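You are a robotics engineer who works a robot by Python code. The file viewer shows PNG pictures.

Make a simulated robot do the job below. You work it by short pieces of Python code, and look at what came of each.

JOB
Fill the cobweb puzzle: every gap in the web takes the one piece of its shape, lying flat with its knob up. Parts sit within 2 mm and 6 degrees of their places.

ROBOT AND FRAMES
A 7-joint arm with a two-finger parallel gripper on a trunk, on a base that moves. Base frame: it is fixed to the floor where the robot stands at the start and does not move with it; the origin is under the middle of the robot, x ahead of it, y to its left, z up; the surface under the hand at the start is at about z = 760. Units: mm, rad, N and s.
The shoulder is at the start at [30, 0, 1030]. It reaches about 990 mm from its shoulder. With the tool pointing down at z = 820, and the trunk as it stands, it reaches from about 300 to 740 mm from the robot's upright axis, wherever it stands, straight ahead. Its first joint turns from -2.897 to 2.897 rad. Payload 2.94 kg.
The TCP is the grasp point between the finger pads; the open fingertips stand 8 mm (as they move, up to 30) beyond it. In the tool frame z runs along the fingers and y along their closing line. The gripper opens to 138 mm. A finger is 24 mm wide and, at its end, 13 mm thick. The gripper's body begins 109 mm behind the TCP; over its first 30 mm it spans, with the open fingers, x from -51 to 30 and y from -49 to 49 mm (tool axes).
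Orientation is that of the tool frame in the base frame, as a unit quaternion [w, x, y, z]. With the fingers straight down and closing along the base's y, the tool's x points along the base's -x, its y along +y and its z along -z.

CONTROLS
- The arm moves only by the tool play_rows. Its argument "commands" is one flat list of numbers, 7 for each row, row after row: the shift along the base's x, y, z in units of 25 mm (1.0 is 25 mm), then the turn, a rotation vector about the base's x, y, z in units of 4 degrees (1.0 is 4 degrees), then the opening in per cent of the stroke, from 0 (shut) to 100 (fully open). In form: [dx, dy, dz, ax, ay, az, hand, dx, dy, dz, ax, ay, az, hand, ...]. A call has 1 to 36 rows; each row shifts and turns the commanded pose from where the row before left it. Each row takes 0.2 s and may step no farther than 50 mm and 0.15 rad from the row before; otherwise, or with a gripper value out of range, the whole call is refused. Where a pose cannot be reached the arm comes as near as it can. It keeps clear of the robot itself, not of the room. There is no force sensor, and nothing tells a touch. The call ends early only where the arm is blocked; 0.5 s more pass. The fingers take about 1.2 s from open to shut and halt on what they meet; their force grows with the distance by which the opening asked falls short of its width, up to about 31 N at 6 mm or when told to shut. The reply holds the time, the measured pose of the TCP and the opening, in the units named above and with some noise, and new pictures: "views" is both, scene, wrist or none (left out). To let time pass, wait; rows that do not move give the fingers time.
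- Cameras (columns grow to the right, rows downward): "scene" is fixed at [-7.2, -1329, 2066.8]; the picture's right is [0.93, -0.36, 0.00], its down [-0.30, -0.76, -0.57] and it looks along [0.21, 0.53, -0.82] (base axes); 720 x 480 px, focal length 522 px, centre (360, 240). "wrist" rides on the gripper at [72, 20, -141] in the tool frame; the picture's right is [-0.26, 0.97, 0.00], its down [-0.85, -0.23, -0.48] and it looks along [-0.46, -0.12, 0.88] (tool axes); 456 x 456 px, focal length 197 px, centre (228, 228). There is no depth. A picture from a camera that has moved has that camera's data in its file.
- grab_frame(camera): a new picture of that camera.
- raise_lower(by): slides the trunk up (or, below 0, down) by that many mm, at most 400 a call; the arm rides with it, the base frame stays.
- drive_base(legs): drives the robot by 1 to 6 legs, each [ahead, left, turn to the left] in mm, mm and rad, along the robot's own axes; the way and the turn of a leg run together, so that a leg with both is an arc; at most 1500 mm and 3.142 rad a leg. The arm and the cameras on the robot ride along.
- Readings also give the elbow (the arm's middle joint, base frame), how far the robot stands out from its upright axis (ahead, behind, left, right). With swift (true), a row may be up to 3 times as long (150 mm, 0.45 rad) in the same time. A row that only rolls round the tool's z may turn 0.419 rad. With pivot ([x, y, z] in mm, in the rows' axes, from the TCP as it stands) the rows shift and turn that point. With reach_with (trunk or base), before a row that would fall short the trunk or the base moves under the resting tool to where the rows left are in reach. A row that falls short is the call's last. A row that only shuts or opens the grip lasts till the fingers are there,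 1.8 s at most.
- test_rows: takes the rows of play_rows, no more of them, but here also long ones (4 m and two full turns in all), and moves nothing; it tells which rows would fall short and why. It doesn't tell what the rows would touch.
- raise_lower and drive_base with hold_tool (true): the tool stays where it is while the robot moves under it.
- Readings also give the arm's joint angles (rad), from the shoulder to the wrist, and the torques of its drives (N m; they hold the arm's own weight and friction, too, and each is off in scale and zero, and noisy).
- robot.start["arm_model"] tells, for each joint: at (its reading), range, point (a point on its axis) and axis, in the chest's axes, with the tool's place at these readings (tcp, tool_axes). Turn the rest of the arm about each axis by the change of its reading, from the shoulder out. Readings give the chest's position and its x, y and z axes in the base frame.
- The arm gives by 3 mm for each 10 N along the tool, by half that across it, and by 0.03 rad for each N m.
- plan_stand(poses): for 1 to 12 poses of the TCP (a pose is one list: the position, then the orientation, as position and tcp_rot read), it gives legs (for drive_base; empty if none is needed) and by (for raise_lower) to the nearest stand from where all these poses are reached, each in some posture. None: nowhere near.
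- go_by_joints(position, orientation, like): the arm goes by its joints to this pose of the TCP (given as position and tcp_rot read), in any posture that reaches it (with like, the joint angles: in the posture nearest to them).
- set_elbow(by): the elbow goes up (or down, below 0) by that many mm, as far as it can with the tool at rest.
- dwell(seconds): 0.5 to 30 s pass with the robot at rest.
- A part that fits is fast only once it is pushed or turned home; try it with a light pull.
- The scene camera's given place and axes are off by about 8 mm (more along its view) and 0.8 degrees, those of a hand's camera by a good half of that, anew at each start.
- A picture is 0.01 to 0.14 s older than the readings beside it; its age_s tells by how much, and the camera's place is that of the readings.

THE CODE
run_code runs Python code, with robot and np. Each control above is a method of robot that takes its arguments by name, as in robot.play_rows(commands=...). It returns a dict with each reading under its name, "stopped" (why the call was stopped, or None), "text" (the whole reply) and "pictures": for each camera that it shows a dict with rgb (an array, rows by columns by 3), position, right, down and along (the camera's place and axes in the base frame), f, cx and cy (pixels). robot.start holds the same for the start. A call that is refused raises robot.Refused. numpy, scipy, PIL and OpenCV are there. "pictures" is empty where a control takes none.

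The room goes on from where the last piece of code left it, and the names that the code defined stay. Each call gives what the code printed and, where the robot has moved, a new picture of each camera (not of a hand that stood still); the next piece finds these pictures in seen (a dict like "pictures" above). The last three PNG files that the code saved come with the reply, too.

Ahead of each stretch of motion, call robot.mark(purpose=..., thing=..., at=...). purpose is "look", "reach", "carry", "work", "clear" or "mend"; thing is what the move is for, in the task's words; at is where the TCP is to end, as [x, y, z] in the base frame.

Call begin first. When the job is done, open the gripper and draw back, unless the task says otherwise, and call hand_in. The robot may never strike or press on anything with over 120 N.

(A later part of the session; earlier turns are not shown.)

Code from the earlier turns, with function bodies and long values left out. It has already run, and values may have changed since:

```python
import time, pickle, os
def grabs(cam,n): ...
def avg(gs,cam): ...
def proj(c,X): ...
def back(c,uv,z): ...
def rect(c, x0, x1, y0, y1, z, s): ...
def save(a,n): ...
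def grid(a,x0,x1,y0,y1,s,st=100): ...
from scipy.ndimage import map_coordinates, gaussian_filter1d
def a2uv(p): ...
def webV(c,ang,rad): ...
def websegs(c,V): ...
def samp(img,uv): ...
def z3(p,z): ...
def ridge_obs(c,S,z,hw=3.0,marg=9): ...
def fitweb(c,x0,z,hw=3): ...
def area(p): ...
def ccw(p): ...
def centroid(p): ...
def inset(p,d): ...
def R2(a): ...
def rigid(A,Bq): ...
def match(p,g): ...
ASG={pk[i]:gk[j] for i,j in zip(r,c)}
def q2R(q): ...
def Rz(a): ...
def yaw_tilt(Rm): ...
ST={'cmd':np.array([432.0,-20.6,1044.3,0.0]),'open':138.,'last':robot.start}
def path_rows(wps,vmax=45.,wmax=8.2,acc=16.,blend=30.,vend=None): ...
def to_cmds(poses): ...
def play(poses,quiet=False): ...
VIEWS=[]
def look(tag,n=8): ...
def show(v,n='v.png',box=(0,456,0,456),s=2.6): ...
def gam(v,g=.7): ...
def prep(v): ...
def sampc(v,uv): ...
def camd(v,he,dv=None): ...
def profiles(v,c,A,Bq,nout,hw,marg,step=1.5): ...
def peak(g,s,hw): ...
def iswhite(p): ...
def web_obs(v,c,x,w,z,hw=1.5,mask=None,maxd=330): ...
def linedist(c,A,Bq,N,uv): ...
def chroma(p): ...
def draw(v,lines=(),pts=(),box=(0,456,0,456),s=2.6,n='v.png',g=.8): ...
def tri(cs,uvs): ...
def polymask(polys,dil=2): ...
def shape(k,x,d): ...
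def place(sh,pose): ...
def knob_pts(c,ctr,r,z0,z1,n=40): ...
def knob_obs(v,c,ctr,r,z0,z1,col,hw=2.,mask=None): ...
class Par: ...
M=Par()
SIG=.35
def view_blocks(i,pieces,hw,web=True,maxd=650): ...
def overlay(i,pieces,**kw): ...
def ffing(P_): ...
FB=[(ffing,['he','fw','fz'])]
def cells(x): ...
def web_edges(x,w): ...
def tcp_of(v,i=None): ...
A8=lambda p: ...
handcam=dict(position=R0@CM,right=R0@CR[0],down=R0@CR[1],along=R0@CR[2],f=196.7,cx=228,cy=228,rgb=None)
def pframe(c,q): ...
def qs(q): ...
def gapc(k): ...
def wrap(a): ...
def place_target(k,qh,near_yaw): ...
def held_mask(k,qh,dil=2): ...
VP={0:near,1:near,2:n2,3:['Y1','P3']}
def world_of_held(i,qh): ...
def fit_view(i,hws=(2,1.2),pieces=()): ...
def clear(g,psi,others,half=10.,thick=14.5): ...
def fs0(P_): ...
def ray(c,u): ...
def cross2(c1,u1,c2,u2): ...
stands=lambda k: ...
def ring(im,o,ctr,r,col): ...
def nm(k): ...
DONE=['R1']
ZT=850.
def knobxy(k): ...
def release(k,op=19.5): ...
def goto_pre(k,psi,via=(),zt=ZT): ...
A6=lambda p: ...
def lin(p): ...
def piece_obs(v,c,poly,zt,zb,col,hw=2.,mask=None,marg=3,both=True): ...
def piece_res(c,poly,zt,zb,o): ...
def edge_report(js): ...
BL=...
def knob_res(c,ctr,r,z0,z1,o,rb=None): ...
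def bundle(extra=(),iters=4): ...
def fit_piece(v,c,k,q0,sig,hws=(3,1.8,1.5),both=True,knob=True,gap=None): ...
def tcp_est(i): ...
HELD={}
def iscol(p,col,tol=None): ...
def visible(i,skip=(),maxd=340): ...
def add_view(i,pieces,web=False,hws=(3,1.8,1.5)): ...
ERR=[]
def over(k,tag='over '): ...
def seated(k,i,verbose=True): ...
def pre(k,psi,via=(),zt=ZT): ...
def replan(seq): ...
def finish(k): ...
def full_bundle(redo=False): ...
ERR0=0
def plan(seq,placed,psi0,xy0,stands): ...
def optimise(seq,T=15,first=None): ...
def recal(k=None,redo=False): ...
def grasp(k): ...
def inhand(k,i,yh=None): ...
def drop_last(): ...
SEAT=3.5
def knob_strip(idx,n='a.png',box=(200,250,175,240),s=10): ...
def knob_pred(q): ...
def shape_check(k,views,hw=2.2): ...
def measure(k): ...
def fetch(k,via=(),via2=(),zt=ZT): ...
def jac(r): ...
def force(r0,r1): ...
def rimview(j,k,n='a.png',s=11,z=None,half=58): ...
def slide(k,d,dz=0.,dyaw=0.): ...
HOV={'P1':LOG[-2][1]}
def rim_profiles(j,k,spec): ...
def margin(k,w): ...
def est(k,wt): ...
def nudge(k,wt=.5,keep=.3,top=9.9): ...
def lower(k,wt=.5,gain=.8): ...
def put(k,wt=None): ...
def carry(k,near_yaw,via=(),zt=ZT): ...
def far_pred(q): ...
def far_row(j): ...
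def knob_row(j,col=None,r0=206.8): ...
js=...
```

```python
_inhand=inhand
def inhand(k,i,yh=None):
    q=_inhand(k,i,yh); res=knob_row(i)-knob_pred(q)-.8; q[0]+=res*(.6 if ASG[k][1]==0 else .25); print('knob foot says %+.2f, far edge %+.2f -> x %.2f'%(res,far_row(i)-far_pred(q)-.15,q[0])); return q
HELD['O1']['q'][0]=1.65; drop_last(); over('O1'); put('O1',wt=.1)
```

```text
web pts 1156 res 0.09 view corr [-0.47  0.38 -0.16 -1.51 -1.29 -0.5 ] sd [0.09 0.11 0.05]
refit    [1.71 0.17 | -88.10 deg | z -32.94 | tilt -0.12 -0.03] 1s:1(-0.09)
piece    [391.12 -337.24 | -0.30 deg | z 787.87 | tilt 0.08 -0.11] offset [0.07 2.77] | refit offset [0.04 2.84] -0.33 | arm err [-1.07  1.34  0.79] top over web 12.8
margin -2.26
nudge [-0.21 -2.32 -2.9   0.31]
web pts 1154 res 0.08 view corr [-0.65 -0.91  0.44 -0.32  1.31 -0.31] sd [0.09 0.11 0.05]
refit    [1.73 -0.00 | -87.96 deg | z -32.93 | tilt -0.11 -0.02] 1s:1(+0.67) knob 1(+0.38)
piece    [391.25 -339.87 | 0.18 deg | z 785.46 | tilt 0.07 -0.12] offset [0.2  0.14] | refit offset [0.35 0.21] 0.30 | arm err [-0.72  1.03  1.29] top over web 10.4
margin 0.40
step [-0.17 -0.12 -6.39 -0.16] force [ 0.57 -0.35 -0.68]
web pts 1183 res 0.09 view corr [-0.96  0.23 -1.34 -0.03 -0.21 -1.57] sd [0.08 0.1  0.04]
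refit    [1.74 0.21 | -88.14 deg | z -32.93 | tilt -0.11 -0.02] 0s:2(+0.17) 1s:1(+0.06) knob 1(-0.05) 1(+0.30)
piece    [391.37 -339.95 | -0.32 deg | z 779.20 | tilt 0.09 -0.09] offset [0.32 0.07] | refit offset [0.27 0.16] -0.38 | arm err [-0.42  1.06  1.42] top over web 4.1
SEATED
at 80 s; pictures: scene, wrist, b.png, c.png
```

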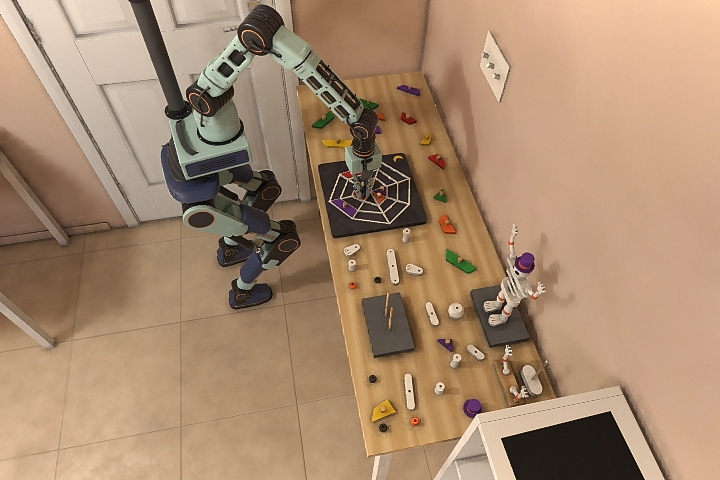

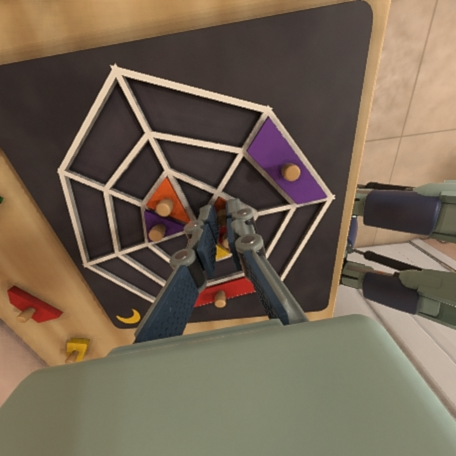

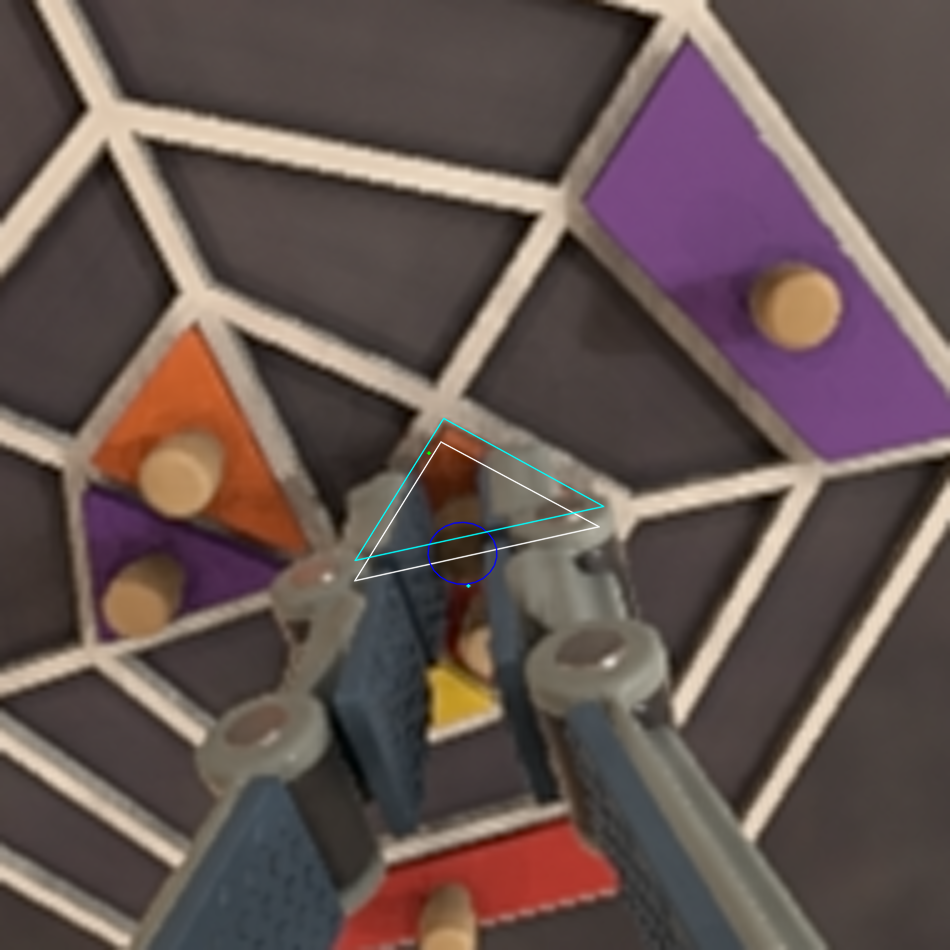

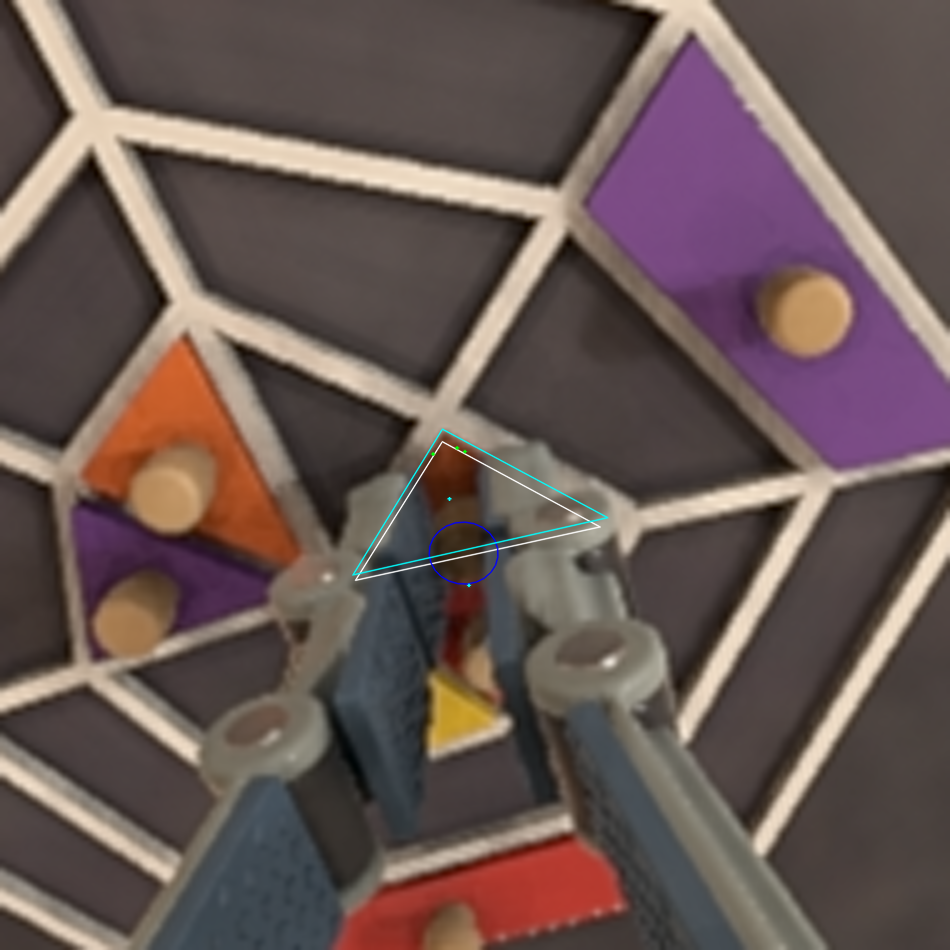

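```python
finish('O1'); fetch('O2')
```

```text
t=83.3 rows 13 cmd [561.28  15.36 846.    91.  ] err [-2.78  2.24  1.1 ] yawerr -0.43 tilt [0.16 0.16] open 27.7
moved by [ 0.01 -0.01 -0.  ] view [-1.18 -0.63 -0.46 -0.54 -1.42 -1.46] ['Y1', 'G1', 'P3', 'O2', 'G2', 'R3']
O2 planned (0, 2) turn -91.0 edge pts [100 412 117 273] best [(0.06, (0, 2), -90.9), (3.39, (2, 2), 153.9), (4.14, (5, 2), 6.7)]
t=85.2 rows 5 cmd [561.89  14.91 799.93  91.  ] err [-2.39  1.59 -0.53] yawerr -0.43 tilt [0.24 0.08] open 12.9
expected [-0.46 -1.01 | 0.58 deg | z -32.73 | tilt -0.02 0.11] ['Y1', 'G1', 'P3', 'G2', 'R3', 'P4']
in hand  [-0.62 0.66 | 0.35 deg | z -32.76 | tilt -0.02 0.07] sd [0.09 0.1 ] 0.14 0t:11(-0.03) 1s:45(+0.04) 2t:16(-0.06) 3t:11(+0.03) knob 3(-0.39)
knob foot says +0.37, far edge -0.19 -> x -0.53
clearance 40.6
t=89.1 rows 18 cmd [ 336.3  -281.68  819.83   -0.2 ] err [-1.8  -0.52  0.37] yawerr -0.26 tilt [0.   0.23] open 12.9
web pts 406 res 0.11 view corr [ 0.54  0.63  0.42 -0.49 -0.4   0.54] sd [0.17 0.18 0.17]
refit    [-0.90 0.54 | 0.63 deg | z -32.75 | tilt -0.03 0.05] 1s:49(+0.07) 2t:16(+0.01) 3t:9(+0.08) knob 2(-0.24)
piece    [333.72 -281.34 | -0.19 deg | z 787.57 | tilt -0.10 0.16] offset [-1.   -0.34] | refit offset [-1.37 -0.47] 0.09 | arm err [-2.   -0.28  0.49] top over web 12.5
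knob foot [1.07 1.14] joints [0.56, 0.412, -0.216, 2.075, 0.134, 0.668, -0.859]
O1 off [0. 0.] turn 0.0 dz 0.0 (3.0) tilt [0. 0.]
at 89 s; pictures: scene, wrist, p.png, a.png, b.png
```

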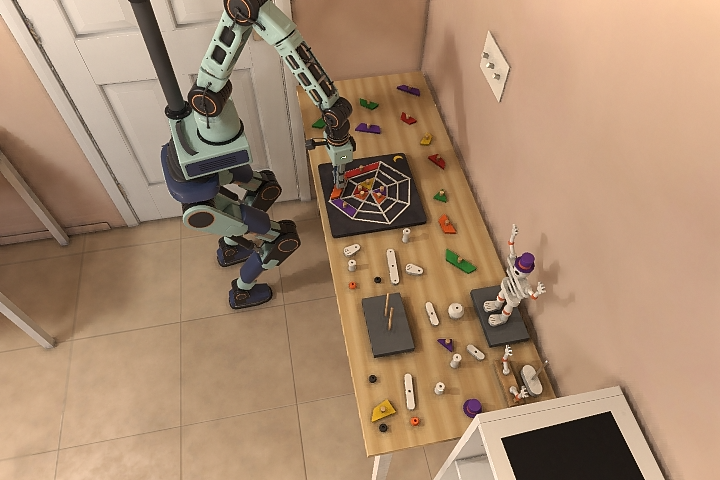

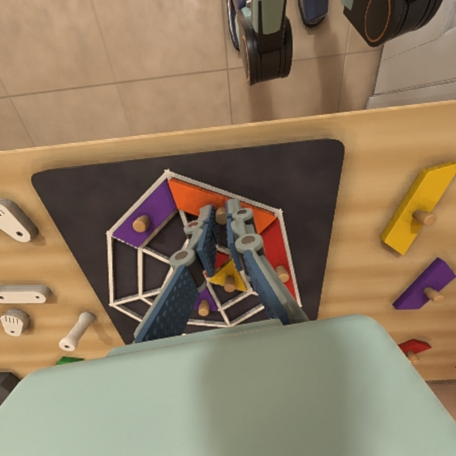

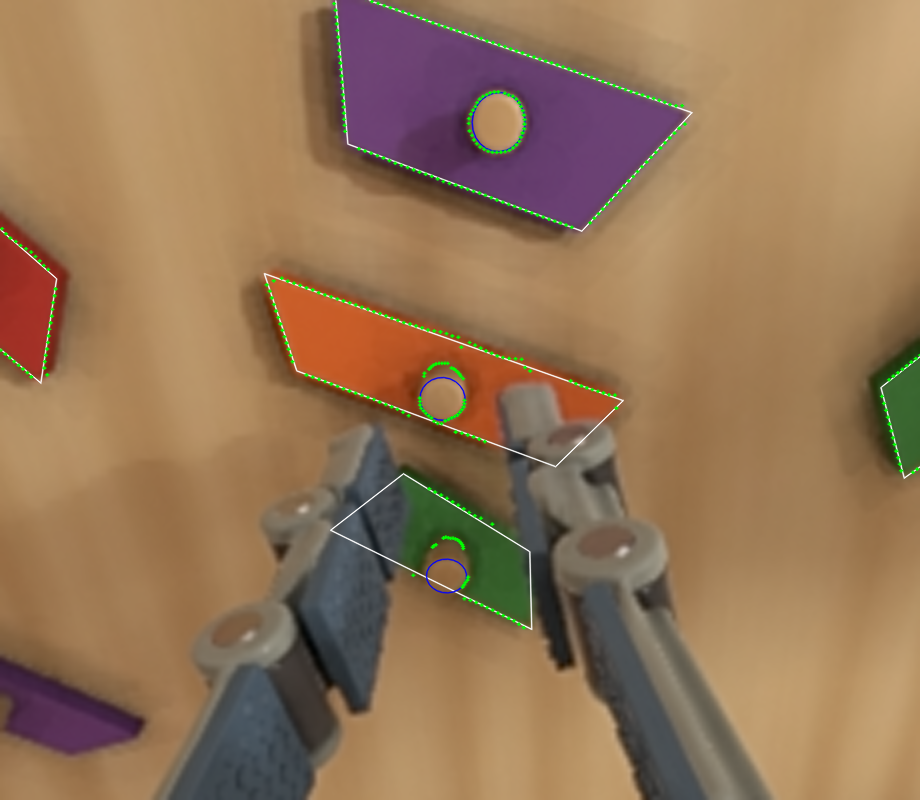

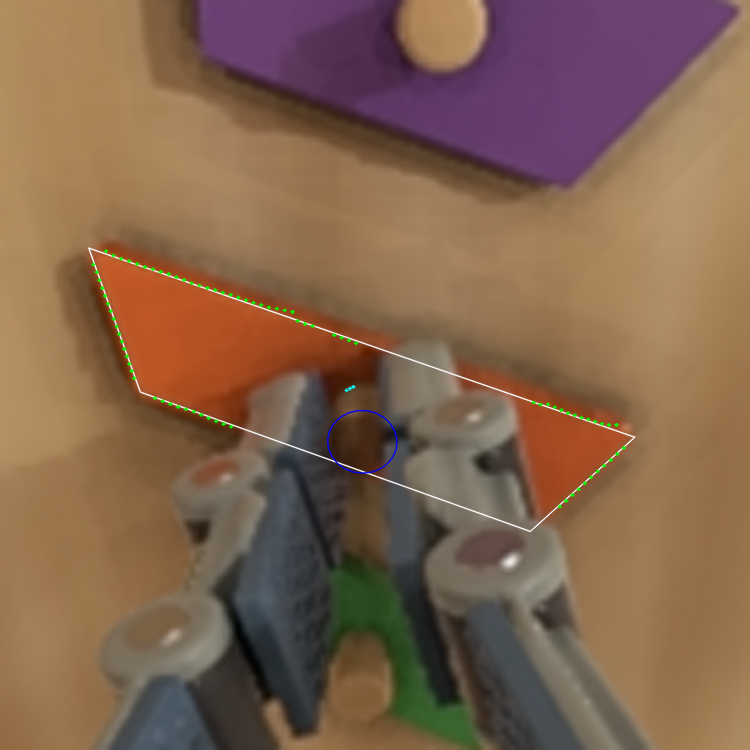

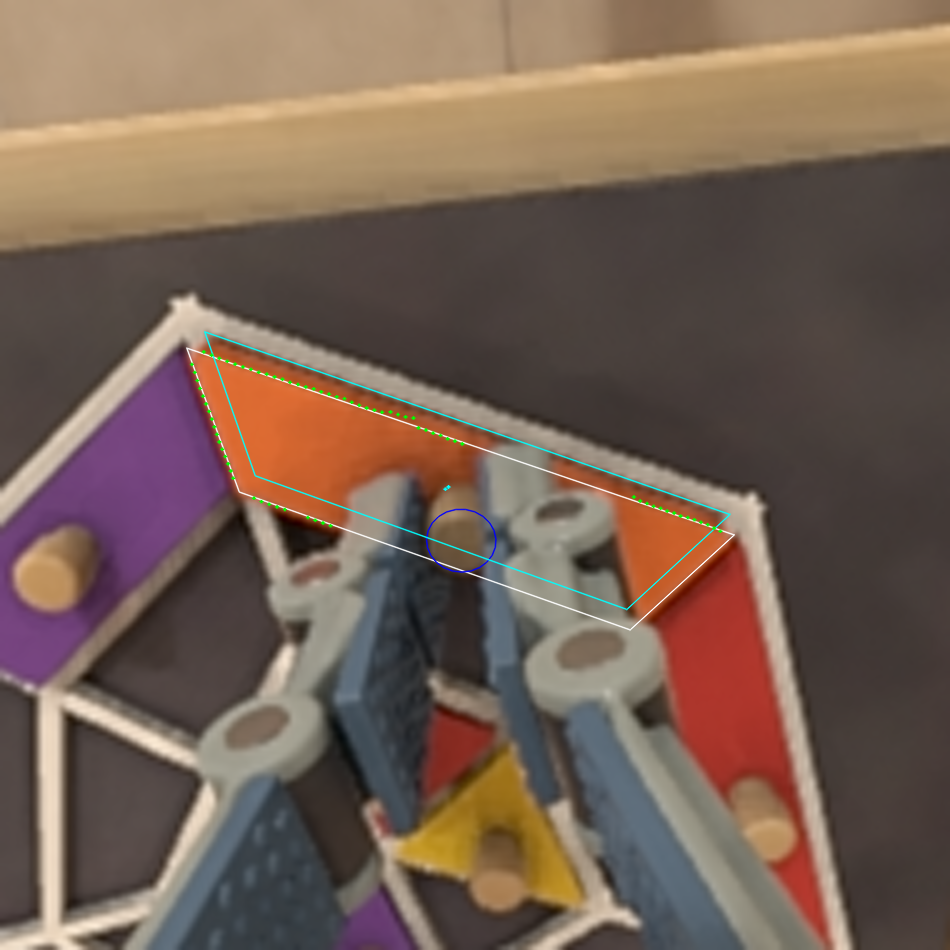

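```python
def iswhite(p): return p.min()>85 and p[2]>.7*p[0] and p[0]>p[2]+6 and p[0]>=p[1]+4
_web_obs=web_obs
def web_obs(v,c,x,w,z,hw=1.5,mask=None,maxd=330):
    A,Bq,N,K=web_edges(x,w); obs=[]
    for j in range(len(A)):
        if K[j] in v.get('filled',()): continue
        if np.linalg.norm(z3((A[j]+Bq[j])/2,z)-c['position'])>maxd: continue
        o=profiles(v,c,z3(A[j],z),z3(Bq[j],z),z3(N[j],0),hw,3)
        if o is None: continue
        uv,nn,s,pr=o
        wall=(K[j] is not None) and (c['position'][:2]-A[j])@N[j]>0
        for q,p in zip(uv,pr):
            if mask is not None and mask[int(q[1]),int(q[0])]: continue
            l=p.mean(1); g=-np.gradient(l,.25); k=peak(g,s,hw)
            if k is None: continue
            i,t=k
            if g[i]<.24*l[i-5] or not iswhite(p[i-5]) or l[min(i+6,len(l)-1)]>.45*l[i-5] : continue
            po=p[min(i+7,len(l)-1)]
            if po.max()-po.min()>28 or po[2]>po[0]+6: continue
            obs.append((j,*(q+nn*t),wall))
    return np.array(obs).reshape(-1,4)
M.add('bd',[430,-333,np.radians(-9.6),149,151,0],[5,5,.05,5,5,1.5])
def board_edges(b):
    p=b[:2]+(np.array([[1,-1],[1,1],[-1,1],[-1,-1]])*b[3:5])@R2(b[2]).T; q=np.roll(p,-1,0); e=q-p; e/=np.linalg.norm(e,axis=1)[:,None]
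    return p,q,np.stack([e[:,1],-e[:,0]],1)
def board_obs(v,c,hw):
    A,Bq,N=board_edges(M.v['bd']); z=M.v['zw'][0]+M.v['bd'][5]; obs=[]; mask=v.get('mask')
    for j in range(4):
        if (c['position'][:2]-A[j])@N[j]>-3: continue
        for f0,f1 in((.06,.28),(.28,.5),(.5,.72),(.72,.94)):
            a=A[j]+f0*(Bq[j]-A[j]); b=A[j]+f1*(Bq[j]-A[j])
            if np.linalg.norm(z3((a+b)/2,z)-c['position'])>330: continue
            o=profiles(v,c,z3(a,z),z3(b,z),z3(N[j],0),hw,0,step=2.5)
            if o is None: continue
            uv,nn,s,pr=o
            for q,p in zip(uv,pr):
                if mask is not None and mask[int(q[1]),int(q[0])]: continue
                l=p.mean(1); g=np.gradient(l,.25); k=peak(g,s,hw)
                if k is None: continue
                i,t=k; pi_,po=p[i-7],p[min(i+7,len(l)-1)]
                if g[i]<20 or pi_.max()>110 or pi_.max()-pi_.min()>25 or po[0]<po[2]*1.35 or po[0]<110: continue
                obs.append((j,*(q+nn*t)))
    return np.array(obs).reshape(-1,3)
_view_blocks=view_blocks
M.add('bb',0,.5)
def view_blocks(i,pieces,hw,web=True,maxd=650,bhw=1.5):
    bl=_view_blocks(i,pieces,hw,web,maxd); v=VIEWS[i]; dk='v%d'%i
    if web and i>2:
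        o=board_obs(v,camd(v,M.v['he'],M.v[dk]),bhw)
        if len(o)>5:
            def f(P_,o=o):
                A,Bq,N=board_edges(P_['bd']); j=o[:,0].astype(int); z=P_['zw'][0]+P_['bd'][5]
                return (linedist(camd(v,P_['he'],P_[dk]),z3(A[j],z),z3(Bq[j],z),z3(N[j],0),o[:,1:3])-P_['bb'])/SIG
            bl.append((f,['he',dk,'bd','zw','bb'])); v['dbg'].append(o[:,1:3])
    return bl
def bundle(extra=(),iters=4):
    fr=['he','web','zw','w','zt','d','kr','kb','kh','fw','fz','bw','bp','bd','bb']+['v%d'%j for j in BL]
    ks=set(k for j in BL for k in VP.get(j,())); fr+=['p'+k for k in ks]
    M.solve([(f,ke+['kb'] if 'kr' in ke else ke) for f,ke in sum(BL.values(),[])]+FB,fr,iters=iters); return fr
wv=[j for j in BL if j>2 and VIEWS[j]['tag'][:4] in('over','down')]
keepv=[j for j in wv if VIEWS[j]['tag'][:4]=='over']
for j in wv:
    if j not in keepv: BL.pop(j)
for bhw in(7,3,1.5):
    bl=[b for j in keepv for b in view_blocks(j,[],1.2,True,330,bhw) if 'bd' in b[1]]
    M.solve(bl,['bd','bb']); print(M.v['bd'],np.degrees(M.v['bd'][2]),M.v['bb'],[(len(r),round(np.median(np.abs(r))*SIG*1.48,2)) for r in M.res])
for j in keepv: BL[j]=view_blocks(j,VP[j],1.2,True,330)
t=time.time(); full_bundle(); print(time.time()-t,M.v['bd'],M.v['bb'])
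print([(j,len(b[0](M.v)),round(np.median(np.abs(b[0](M.v)))*SIG*1.48,2)) for j in keepv for b in BL[j] if 'bd' in b[1]])
overlay(len(VIEWS)-1,[],n='a.png',box=(0,400,120,350),s=3.5);
```

```text
[ 423.38 -331.12   -0.17  150.19  150.1    -0.31] -9.81811560169551 [-0.14] [(105, np.float64(0.18)), (209, np.float64(0.09)), (211, np.float64(0.07)), (133, np.float64(0.09)), (136, np.float64(0.08)), (185, np.float64(0.09)), (92, np.float64(0.09)), (170, np.float64(0.12)), (186, np.float64(0.14)), (98, np.float64(0.08))]
[ 423.39 -331.13   -0.17  150.13  150.07   -0.27] -9.82470835661051 [-0.14] [(208, np.float64(0.19)), (240, np.float64(0.09)), (291, np.float64(0.07)), (133, np.float64(0.09)), (133, np.float64(0.08)), (289, np.float64(0.1)), (104, np.float64(0.1)), (254, np.float64(0.14)), (267, np.float64(0.14)), (102, np.float64(0.09))]
[ 423.39 -331.13   -0.17  150.14  150.07   -0.27] -9.824865297224793 [-0.14] [(208, np.float64(0.19)), (240, np.float64(0.09)), (291, np.float64(0.07)), (133, np.float64(0.09)), (134, np.float64(0.08)), (289, np.float64(0.1)), (104, np.float64(0.11)), (254, np.float64(0.14)), (267, np.float64(0.14)), (102, np.float64(0.08))]
he [ 4.75 -0.41 -4.56  3.14  0.79  4.12 -0.57] zw [775.38] zt [768.2] w [2.05] d [2.67] bw [0.34] bp [0.18] kr [6.35] kb [5.12] kh [16.07] 
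sd he [0.1  0.37 0.7  0.35 0.34 0.42 0.44] rms view [0.47 0.49 0.5  1.23 1.04 0.99]
17.498284339904785 [ 423.25 -331.09   -0.17  150.18  150.14   -0.25] [-0.15]
[(3, 208, np.float64(0.19)), (7, 240, np.float64(0.06)), (11, 291, np.float64(0.06)), (15, 133, np.float64(0.08)), (16, 134, np.float64(0.07)), (20, 289, np.float64(0.08)), (24, 104, np.float64(0.11)), (33, 254, np.float64(0.14)), (34, 267, np.float64(0.13)), (38, 102, np.float64(0.08))]
at 89 s; pictures: a.png
```

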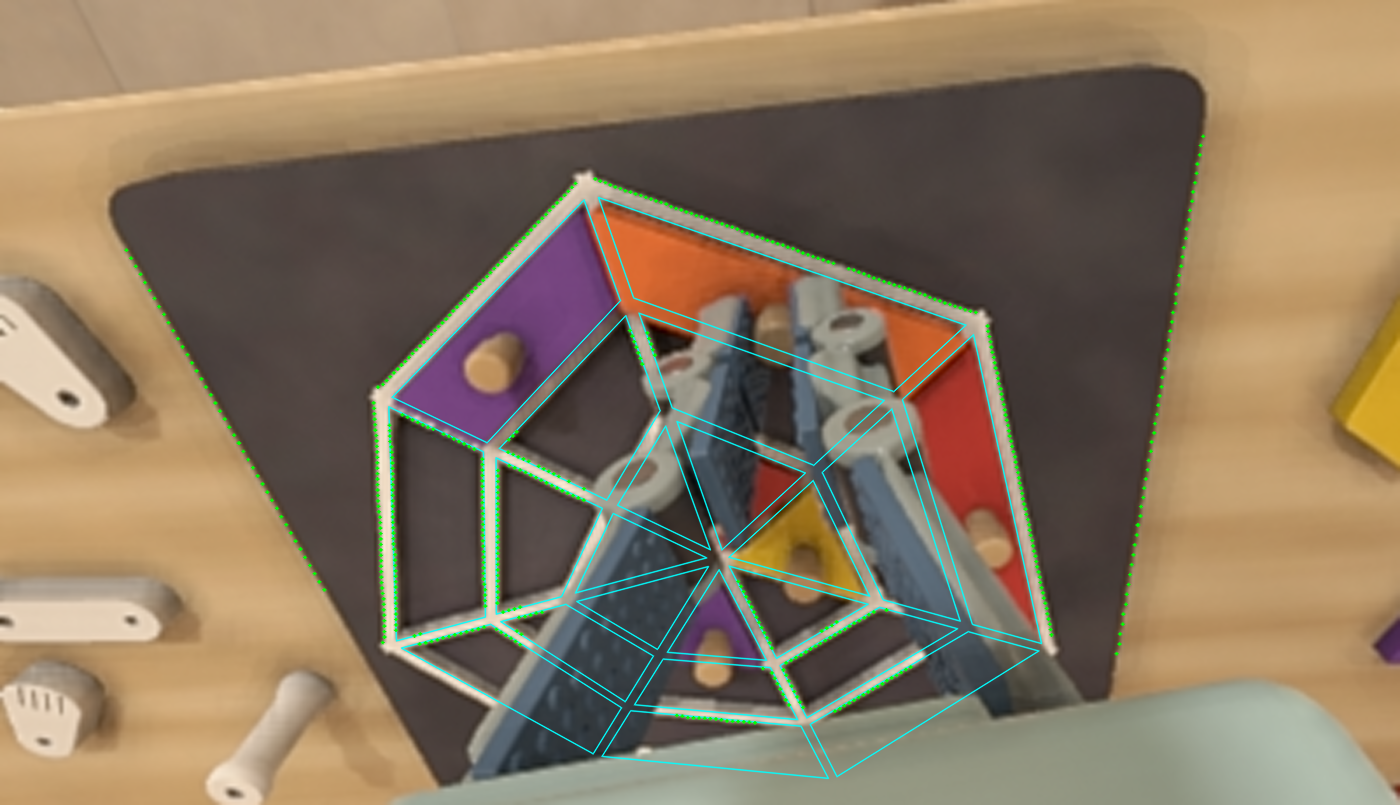

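```python
for k in('R1','P1','O2'): inhand(k,HELD[k]['i'],1.)
YH=float(np.mean([HELD[k]['q'][1] for k in('R1','P1','O2')])); print('YH',YH)
ERR[:]=[(VIEWS[j]['tag'],VIEWS[j]['cmd'],tcp_est(j)[0]-VIEWS[j]['cmd'][:3]) for j in BL if VIEWS[j]['tag'][:4]=='over']
inhand('O2',HELD['O2']['i']); drop_last(); over('O2'); put('O2',wt=.4)
```

```text
expected [-1.42 1.36 | -1.87 deg | z -32.83 | tilt 0.11 -0.27] ['Y1', 'G1', 'P1', 'P2', 'O1', 'Y2', 'P3']
in hand  [-1.35 0.55 | -2.08 deg | z -32.85 | tilt 0.13 -0.34] sd [0.08 0.07] 0.11 0t:1(+0.21) 1s:33(-0.25) 2t:18(+0.01) 3t:29(-0.09) knob 6(-0.14) 2(+0.06)
knob foot says -0.10, far edge +0.22 -> x -1.37
expected [-0.37 -0.17 | 28.25 deg | z -32.48 | tilt -0.13 -0.05] ['Y1', 'G1', 'O1', 'P3', 'O2']
in hand  [-0.26 0.72 | 27.65 deg | z -32.49 | tilt -0.14 -0.05] sd [0.13 0.15] 0.26 0s:17(-0.05) 1t:25(-0.08) 3t:7(-0.16) knob 6(+0.05) 1(+0.01)
knob foot says -0.35, far edge +0.26 -> x -0.34
expected [-0.63 -0.75 | 0.58 deg | z -32.27 | tilt -0.02 0.12] ['Y1', 'G1', 'P3', 'G2', 'R3', 'P4']
in hand  [-0.78 1.03 | 0.42 deg | z -32.29 | tilt -0.03 0.11] sd [0.09 0.11] 0.15 0t:11(-0.05) 1s:45(+0.05) 2t:16(-0.03) 3t:11(+0.04) knob 3(-0.36)
knob foot says +0.36, far edge -0.17 -> x -0.69
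YH 0.7651357395035622
expected [-0.63 -0.75 | 0.58 deg | z -32.27 | tilt -0.02 0.12] ['Y1', 'G1', 'P3', 'G2', 'R3', 'P4']
in hand  [-0.79 0.99 | 0.39 deg | z -32.29 | tilt -0.03 0.09] sd [0.09 0.1 ] 0.14 0t:11(-0.04) 1s:45(+0.04) 2t:16(-0.04) 3t:11(+0.04) knob 2(-0.35)
knob foot says +0.35, far edge -0.18 -> x -0.70
web pts 499 res 0.10 view corr [ 0.57  0.29  0.26 -0.39 -0.14  0.67] sd [0.11 0.14 0.09]
refit    [-1.05 0.82 | 0.62 deg | z -32.28 | tilt -0.04 0.08] 1s:48(+0.07) 2t:16(+0.01) 3t:9(+0.07) knob 2(-0.17)
piece    [333.55 -281.32 | -0.15 deg | z 787.86 | tilt -0.10 0.21] offset [-0.98 -0.29] | refit offset [-1.33 -0.45] 0.08 | arm err [-2.   -0.6   0.32] top over web 12.5
margin -0.15
nudge [ 0.7   0.23 -2.58  0.06]
web pts 489 res 0.11 view corr [-0.48 -0.6  -0.22 -1.08 -0.93  1.21] sd [0.11 0.13 0.09]
refit    [-1.16 0.73 | 0.67 deg | z -32.28 | tilt -0.04 0.08] 1s:47(+0.05) 2t:16(+0.03) 3t:9(+0.08) knob 1(-0.17)
piece    [334.59 -281.06 | -0.12 deg | z 785.62 | tilt -0.13 0.18] offset [ 0.06 -0.03] | refit offset [-0.4  -0.28] 0.16 | arm err [-1.68 -0.55  0.66] top over web 10.2
margin 0.48
step [ 0.1   0.1  -6.89  0.  ] force [ 1.06 -0.5  -0.73]
web pts 460 res 0.10 view corr [ 0.4  -0.4   0.12 -0.01  1.65  1.66] sd [0.11 0.13 0.09]
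refit    [-0.75 0.78 | 0.37 deg | z -32.29 | tilt -0.02 0.13] 1s:47(-0.04) 2t:16(+0.01) 3t:10(-0.08) knob 6(-0.21)
piece    [334.68 -280.34 | -0.11 deg | z 779.13 | tilt -0.06 0.18] offset [0.15 0.7 ] | refit offset [0.09 0.48] -0.12 | arm err [-1.68  0.03  1.06] top over web 3.7
SEATED
at 91 s; pictures: scene, wrist, a.png, b.png, c.png
```

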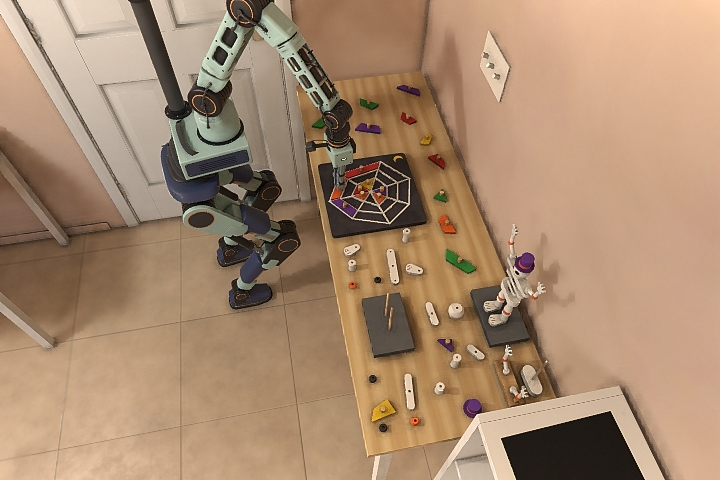

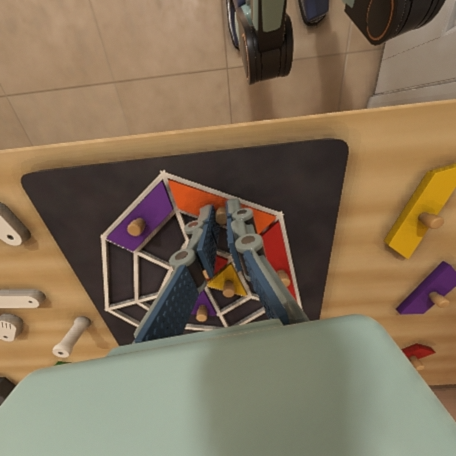

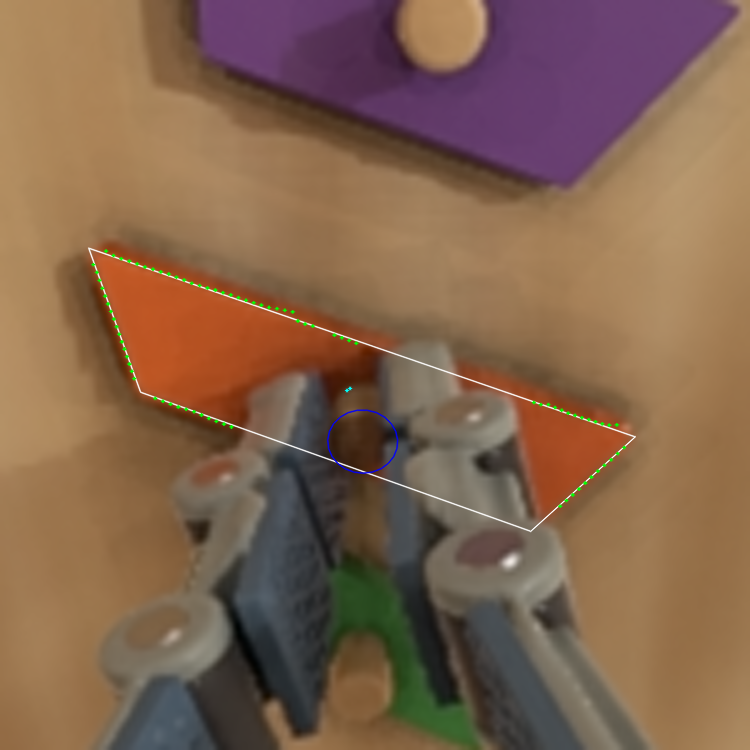

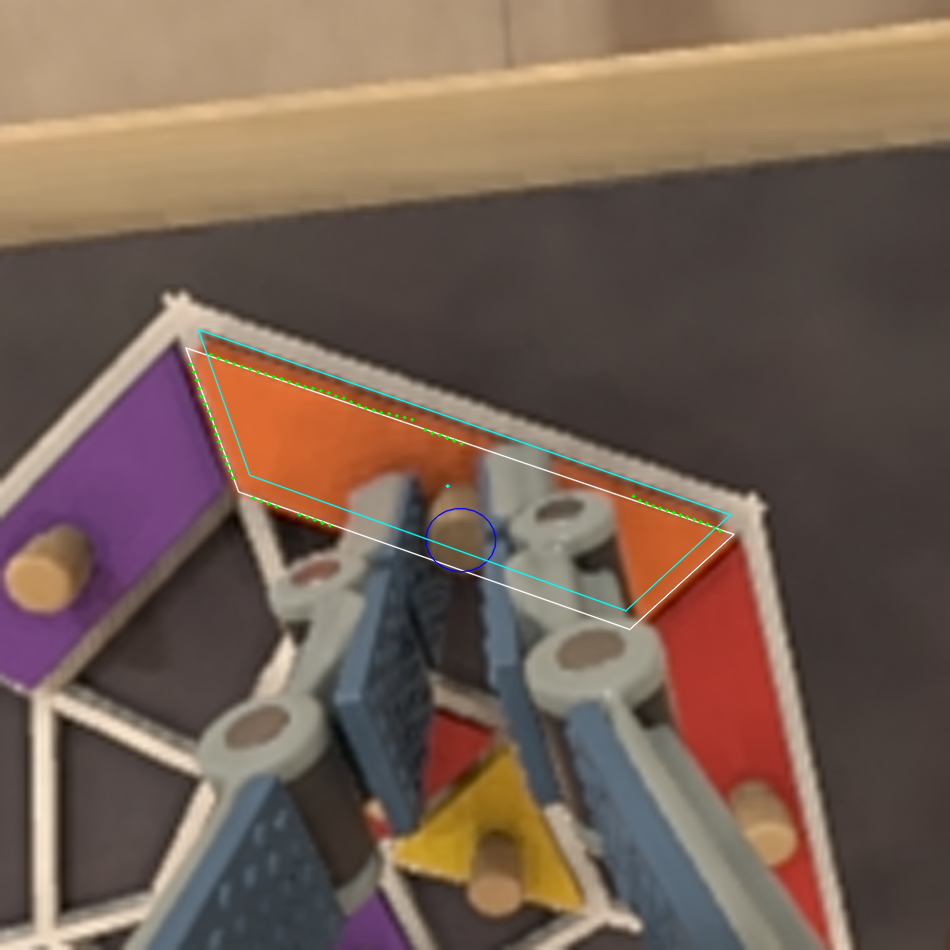

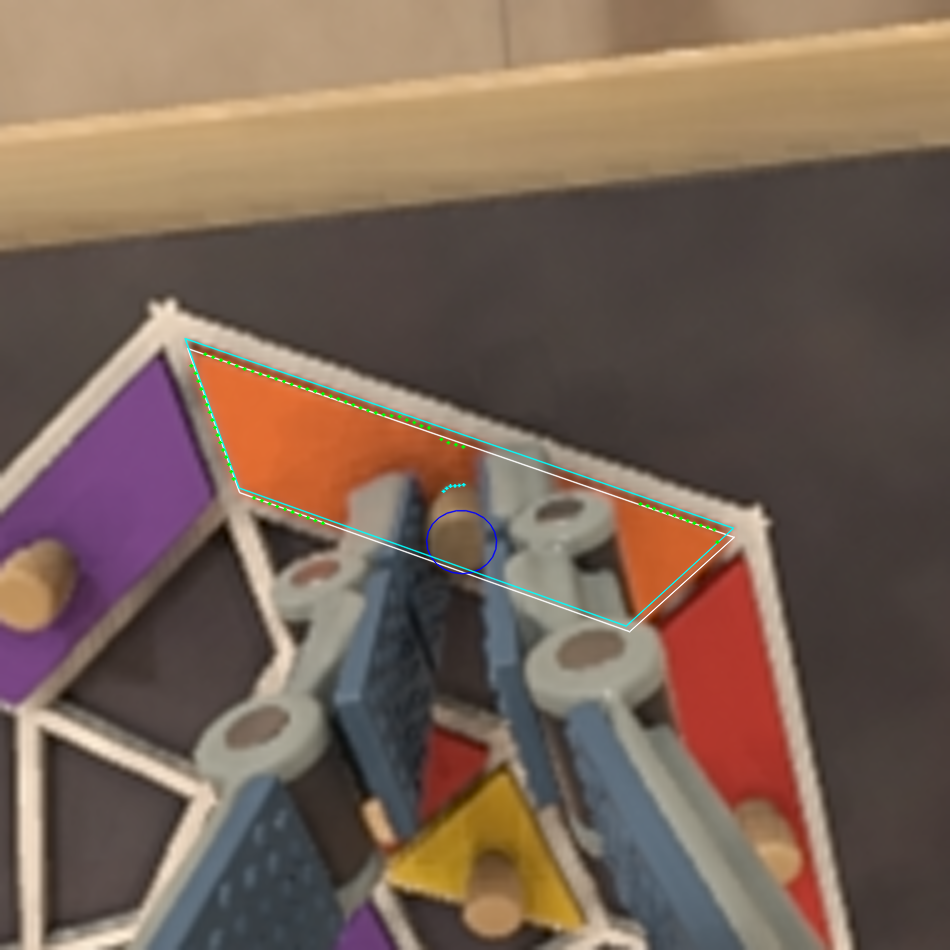

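```python
finish('O2'); fetch('G1'); put('G1',wt=.4)
```

```text
t=94.2 rows 11 cmd [394.21  46.6  846.     9.  ] err [-1.01  1.4   1.5 ] yawerr -0.17 tilt [-0.02  0.23] open 26.7
moved by [-0. -0.  0.] view [ 0.15 -0.02  0.47 -0.63 -1.59 -1.79] ['Y1', 'G1', 'P3']
G1 planned (3, 2) turn -144.8 edge pts [155 718 201 541] best [(0.07, (3, 2), -144.8), (3.65, (5, 2), 121.1), (4.65, (4, 2), 176.4)]
t=96.1 rows 5 cmd [394.77  45.65 800.2    9.  ] err [-1.17  0.25  2.  ] yawerr -0.17 tilt [0.1  0.24] open 12.7
expected [0.75 1.07 | 136.07 deg | z -33.64 | tilt -0.11 -0.02] ['Y1']
in hand  [0.94 0.63 | 136.13 deg | z -33.63 | tilt -0.10 -0.00] sd [0.1  0.13] 0.24 1s:25(-0.09) 2t:22(+0.00) 3t:8(-0.06) knob 4(-0.12) 1(+0.66)
knob foot says -0.51, far edge +1.02 -> x 0.81
clearance 38.1
t=101.4 rows 24 cmd [ 526.09 -365.46  821.02 -135.98] err [0.11 0.36 0.68] yawerr -0.48 tilt [0. 0.] open 12.7
web pts 801 res 0.14 view corr [-0.72  0.38  0.36 -0.1   0.16  0.57] sd [0.09 0.12 0.08]
refit    [1.14 0.37 | 135.90 deg | z -33.63 | tilt -0.10 0.02] 1s:24(-0.08) 2t:22(-0.02) 3t:8(-0.08) knob 5(-0.04) 1(+0.36)
piece    [524.07 -364.51 | -0.43 deg | z 788.66 | tilt -0.04 0.13] offset [-0.68  2.16] | refit offset [-1.09  2.13] -0.66 | arm err [-1.83  2.03  1.27] top over web 13.3
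knob foot [0.41 0.34] joints [0.332, 0.922, -0.543, 1.239, 0.478, 1.105, 1.471]
O2 off [0.08 0.42] turn 0.3 dz -0.0 (1.0) tilt [ 0.3  -0.42] 1t:1(+0.02) 3s:5(-0.00) knob 1(+1.44)
margin -1.57
nudge [ 0.47 -1.48 -3.38  0.52]
web pts 846 res 0.14 view corr [ 0.67 -0.75 -1.06  0.6  -0.3  -1.45] sd [0.09 0.1  0.08]
refit    [1.39 0.41 | 136.10 deg | z -33.62 | tilt -0.11 0.02] 1s:25(+0.06) 2t:22(-0.03) 3t:8(+0.06) knob 4(+0.20) 1(+0.13)
piece    [524.70 -366.28 | 0.20 deg | z 784.74 | tilt -0.04 0.12] offset [-0.05  0.39] | refit offset [-0.62  0.15] 0.17 | arm err [-1.7   1.73  0.73] top over web 9.4
margin 0.13
step [ 0.22 -0.23 -5.93 -0.15] force [-0.13 -0.8   0.72]
web pts 863 res 0.14 view corr [ 0.   -0.67 -1.2   1.02  0.48  1.12] sd [0.08 0.09 0.07]
refit    [1.50 0.32 | 136.13 deg | z -33.60 | tilt -0.14 0.03] 1s:25(+0.26) 2t:22(-0.04) 3t:8(+0.40) knob 5(+0.33) 1(-0.01)
piece    [524.89 -365.99 | 0.14 deg | z 779.93 | tilt -0.09 0.11] offset [0.14 0.68] | refit offset [-0.57  0.43] 0.14 | arm err [-1.72  2.3   1.84] top over web 4.5
SEATED
at 104 s; pictures: scene, wrist, a.png, b.png, c.png
```

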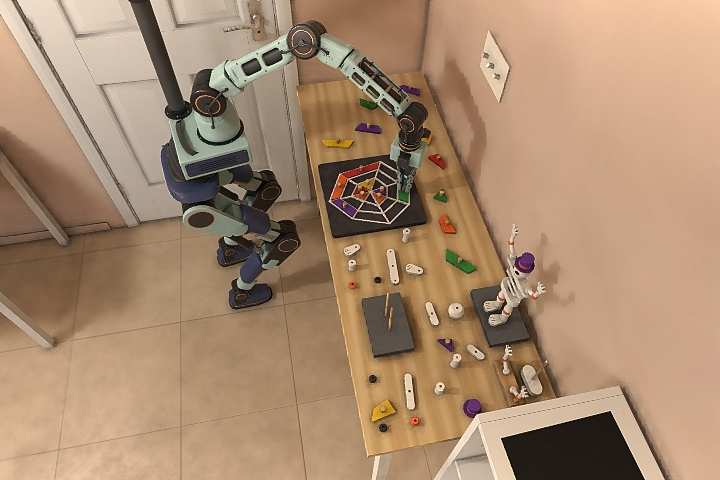

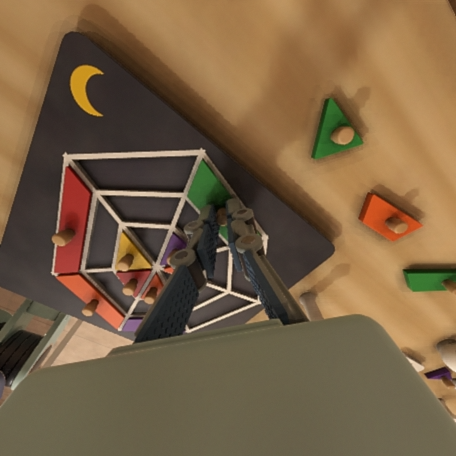

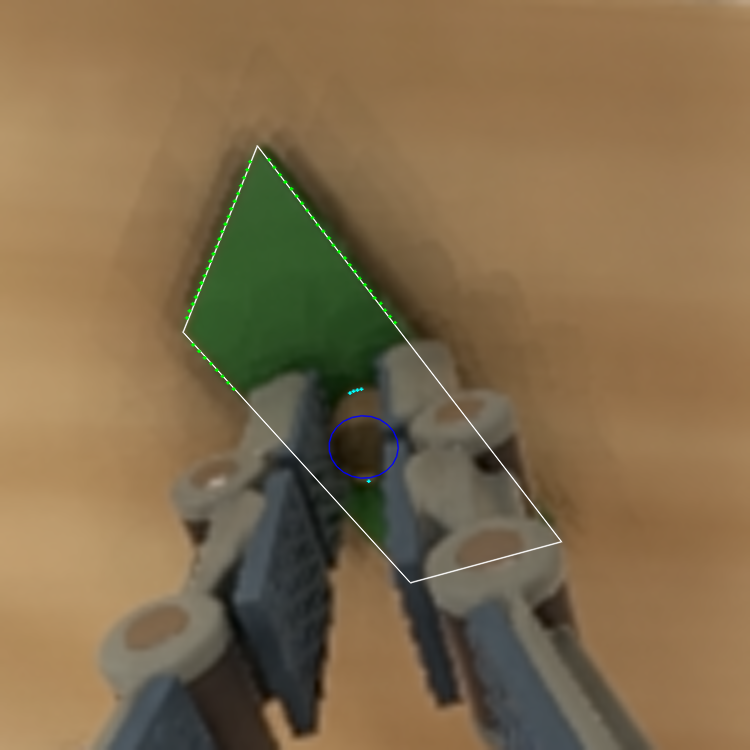

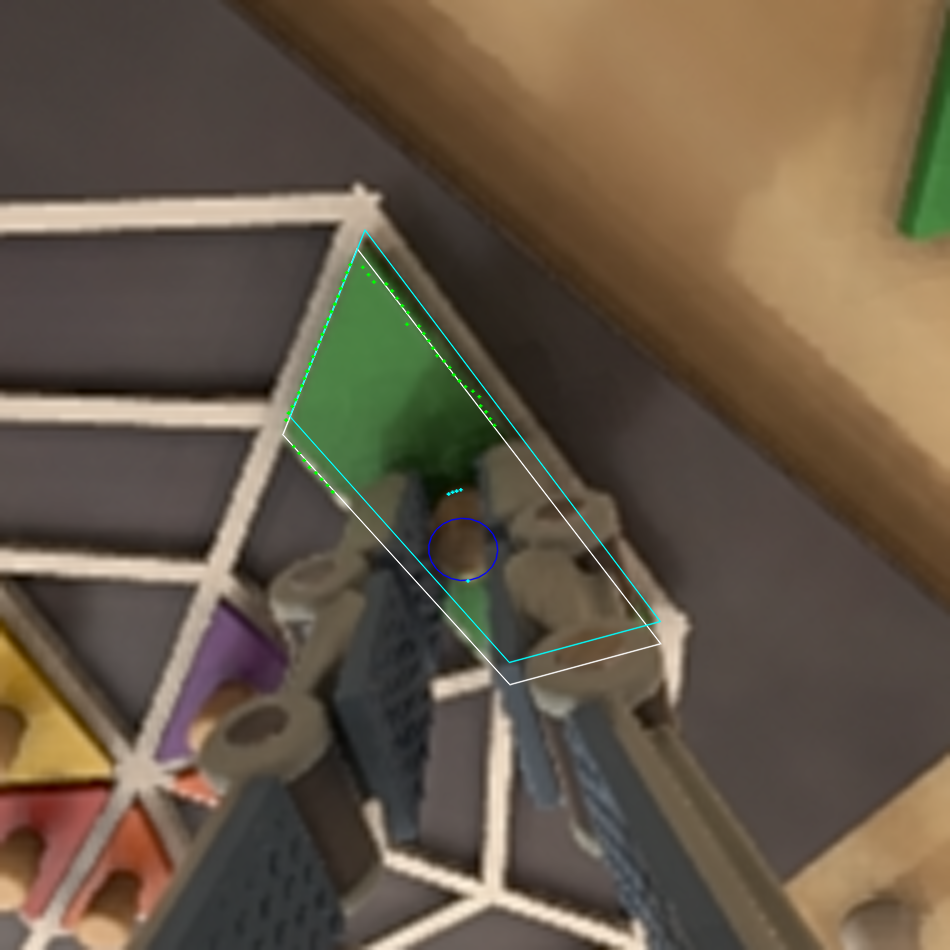

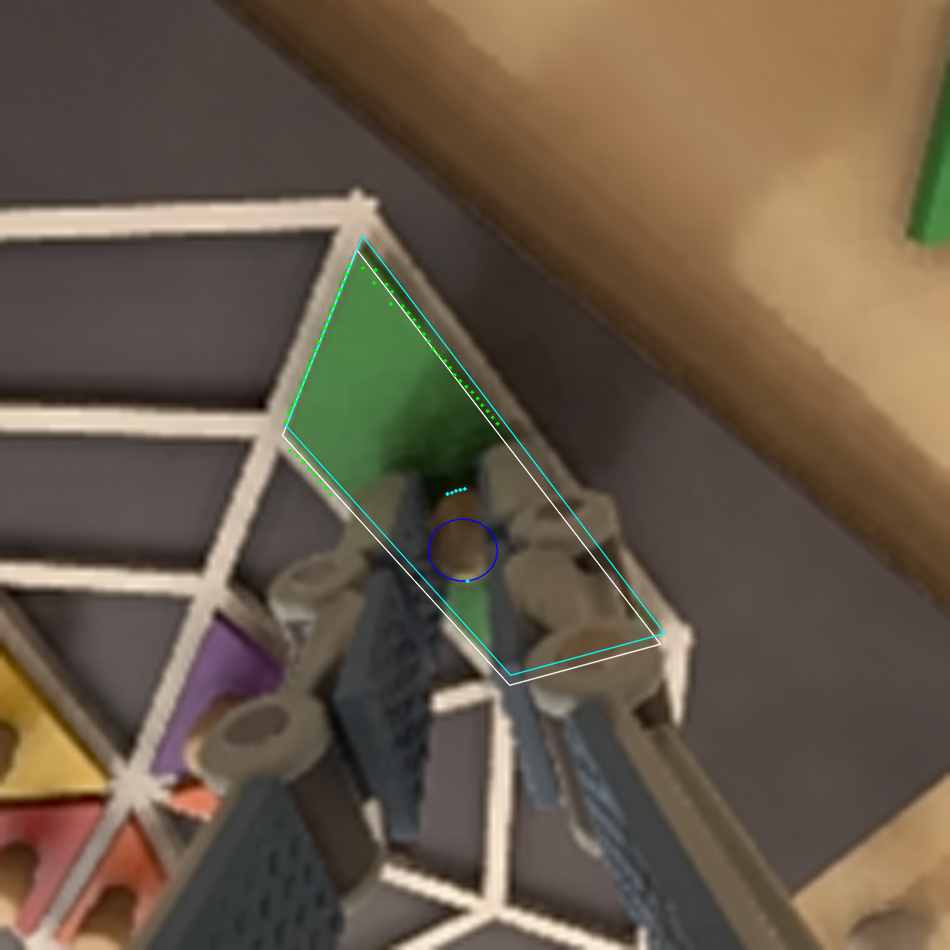

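```python
i=len(VIEWS)-1
for k in('G3','O4'):
    v=VIEWS[i]; c=camd(v,M.v['he'],M.v['v%d'%i]); q,sd,info=fit_piece(v,c,k,np.r_[M.v['p'+k],M.v['zt'][0],0,0],[5,5,.2,.01,1e-4,1e-4],hws=(4,3,2,1.5)); print(k,qs(q),q[:3]-M.v['p'+k],info); M.v['p'+k]=q[:3].copy(); shape_check(k,[i])
finish('G1'); fetch('G2'); put('G2',wt=.4)
```

```text
G3 [633.11 -420.62 | -157.54 deg | z 768.20 | tilt -0.00 0.00] [-1.45  1.19  0.  ] 0t:30(+0.16) 1t:24(+0.05) 2s:38(+0.16) knob 7(+0.18) 15(-0.21)
G3 planned (2, 0) turn 157.5 edge pts [30 24 38] best [(0.25, (2, 0), 157.6), (5.01, (2, 0), -81.8), (5.97, (5, 0), 12.0)]
O4 [597.65 -531.89 | -25.73 deg | z 768.20 | tilt -0.00 -0.00] [-1.86  0.89 -0.01] 0t:18(-0.01) 1t:35(+0.02) 2s:16(+0.09) 3t:20(+0.08) knob 6(-0.17) 21(-0.12)
O4 planned (2, 1) turn 25.7 edge pts [19 35 16 20] best [(0.15, (2, 1), 25.8), (1.75, (0, 1), 141.9), (3.87, (5, 1), -121.6)]
t=107.5 rows 14 cmd [ 575.99   72.38  846.   -122.  ] err [-2.69  1.42  1.8 ] yawerr -0.36 tilt [-0.26 -0.01] open 27.5
moved by [-0.  0. -0.] view [ 0.65 -0.18 -0.5   0.53 -3.19  0.75] ['P3', 'G2', 'R3', 'P4']
G2 planned (0, 1) turn 98.1 edge pts [ 68 228  88 133] best [(0.11, (0, 1), 98.0), (1.78, (2, 1), -18.2), (4.0, (5, 1), -165.6)]
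t=109.4 rows 5 cmd [ 575.79   72.33  800.2  -122.  ] err [-0.59  0.97  2.4 ] yawerr -0.36 tilt [-0.2  -0.11] open 12.9
expected [0.57 2.14 | 24.46 deg | z -33.65 | tilt -0.21 0.21] ['P3', 'R3']
in hand  [0.45 0.72 | 24.29 deg | z -33.64 | tilt -0.21 0.21] sd [0.11 0.12] 0.22 0t:5(+0.16) 1s:30(+0.06) 2t:13(+0.06) knob 5(+0.20)
knob foot says -1.06, far edge -0.31 -> x 0.18
clearance 13.5
t=113.5 rows 19 cmd [ 363.09 -298.03  821.02  -24.14] err [-1.29  0.73  0.88] yawerr -0.45 tilt [-0.09  0.14] open 12.9
web pts 543 res 0.09 view corr [-1.13 -0.45 -0.08  0.76  1.06 -0.38] sd [0.09 0.1  0.07]
refit    [0.25 0.84 | 24.39 deg | z -33.65 | tilt -0.21 0.20] 0t:5(-0.05) 1s:36(-0.02) 2t:13(-0.06) knob 6(+0.17)
piece    [361.93 -297.32 | -0.47 deg | z 788.75 | tilt -0.14 0.34] offset [-0.34  0.  ] | refit offset [-0.23  0.09] -0.37 | arm err [-1.58  0.15  1.37] top over web 13.4
knob foot [-0.    0.31] joints [0.529, 0.475, -0.244, 1.967, 0.166, 0.719, -0.443]
G1 off [0.25 0.36] turn -0.1 dz 0.5 (0.9) tilt [-0.2  -0.76] 0t:5(+0.02) 3s:16(+0.03) knob 13(-0.09)
margin 0.05
nudge [-0.    0.07 -3.46  0.43]
web pts 546 res 0.09 view corr [ 0.42  0.09 -0.27 -0.37  0.6  -0.87] sd [0.08 0.09 0.06]
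refit    [-0.14 0.65 | 24.30 deg | z -33.60 | tilt -0.22 0.20] 0t:6(+0.23) 1s:25(+0.22) 2t:13(+0.16) knob 5(-0.17)
piece    [362.25 -297.28 | 0.03 deg | z 785.29 | tilt -0.15 0.32] offset [-0.02  0.04] | refit offset [-0.34  0.11] 0.03 | arm err [-1.26  0.12  1.36] top over web 9.9
margin 0.44
step [ 0.12 -0.05 -5.86 -0.03] force [ 0.33 -0.33  0.68]
web pts 543 res 0.08 view corr [-0.57 -0.59 -0.46 -2.07  0.65  0.51] sd [0.08 0.09 0.06]
refit    [-0.12 0.28 | 24.37 deg | z -33.58 | tilt -0.23 0.19] 0t:6(+0.52) 1s:18(+0.38) 2t:13(+0.24) knob 5(-0.19)
piece    [362.23 -297.35 | 0.03 deg | z 779.62 | tilt -0.14 0.30] offset [-0.04 -0.03] | refit offset [-0.49 -0.3 ] 0.10 | arm err [-1.42  0.11  1.54] top over web 4.2
SEATED
at 116 s; pictures: scene, wrist, a.png, b.png, c.png
```

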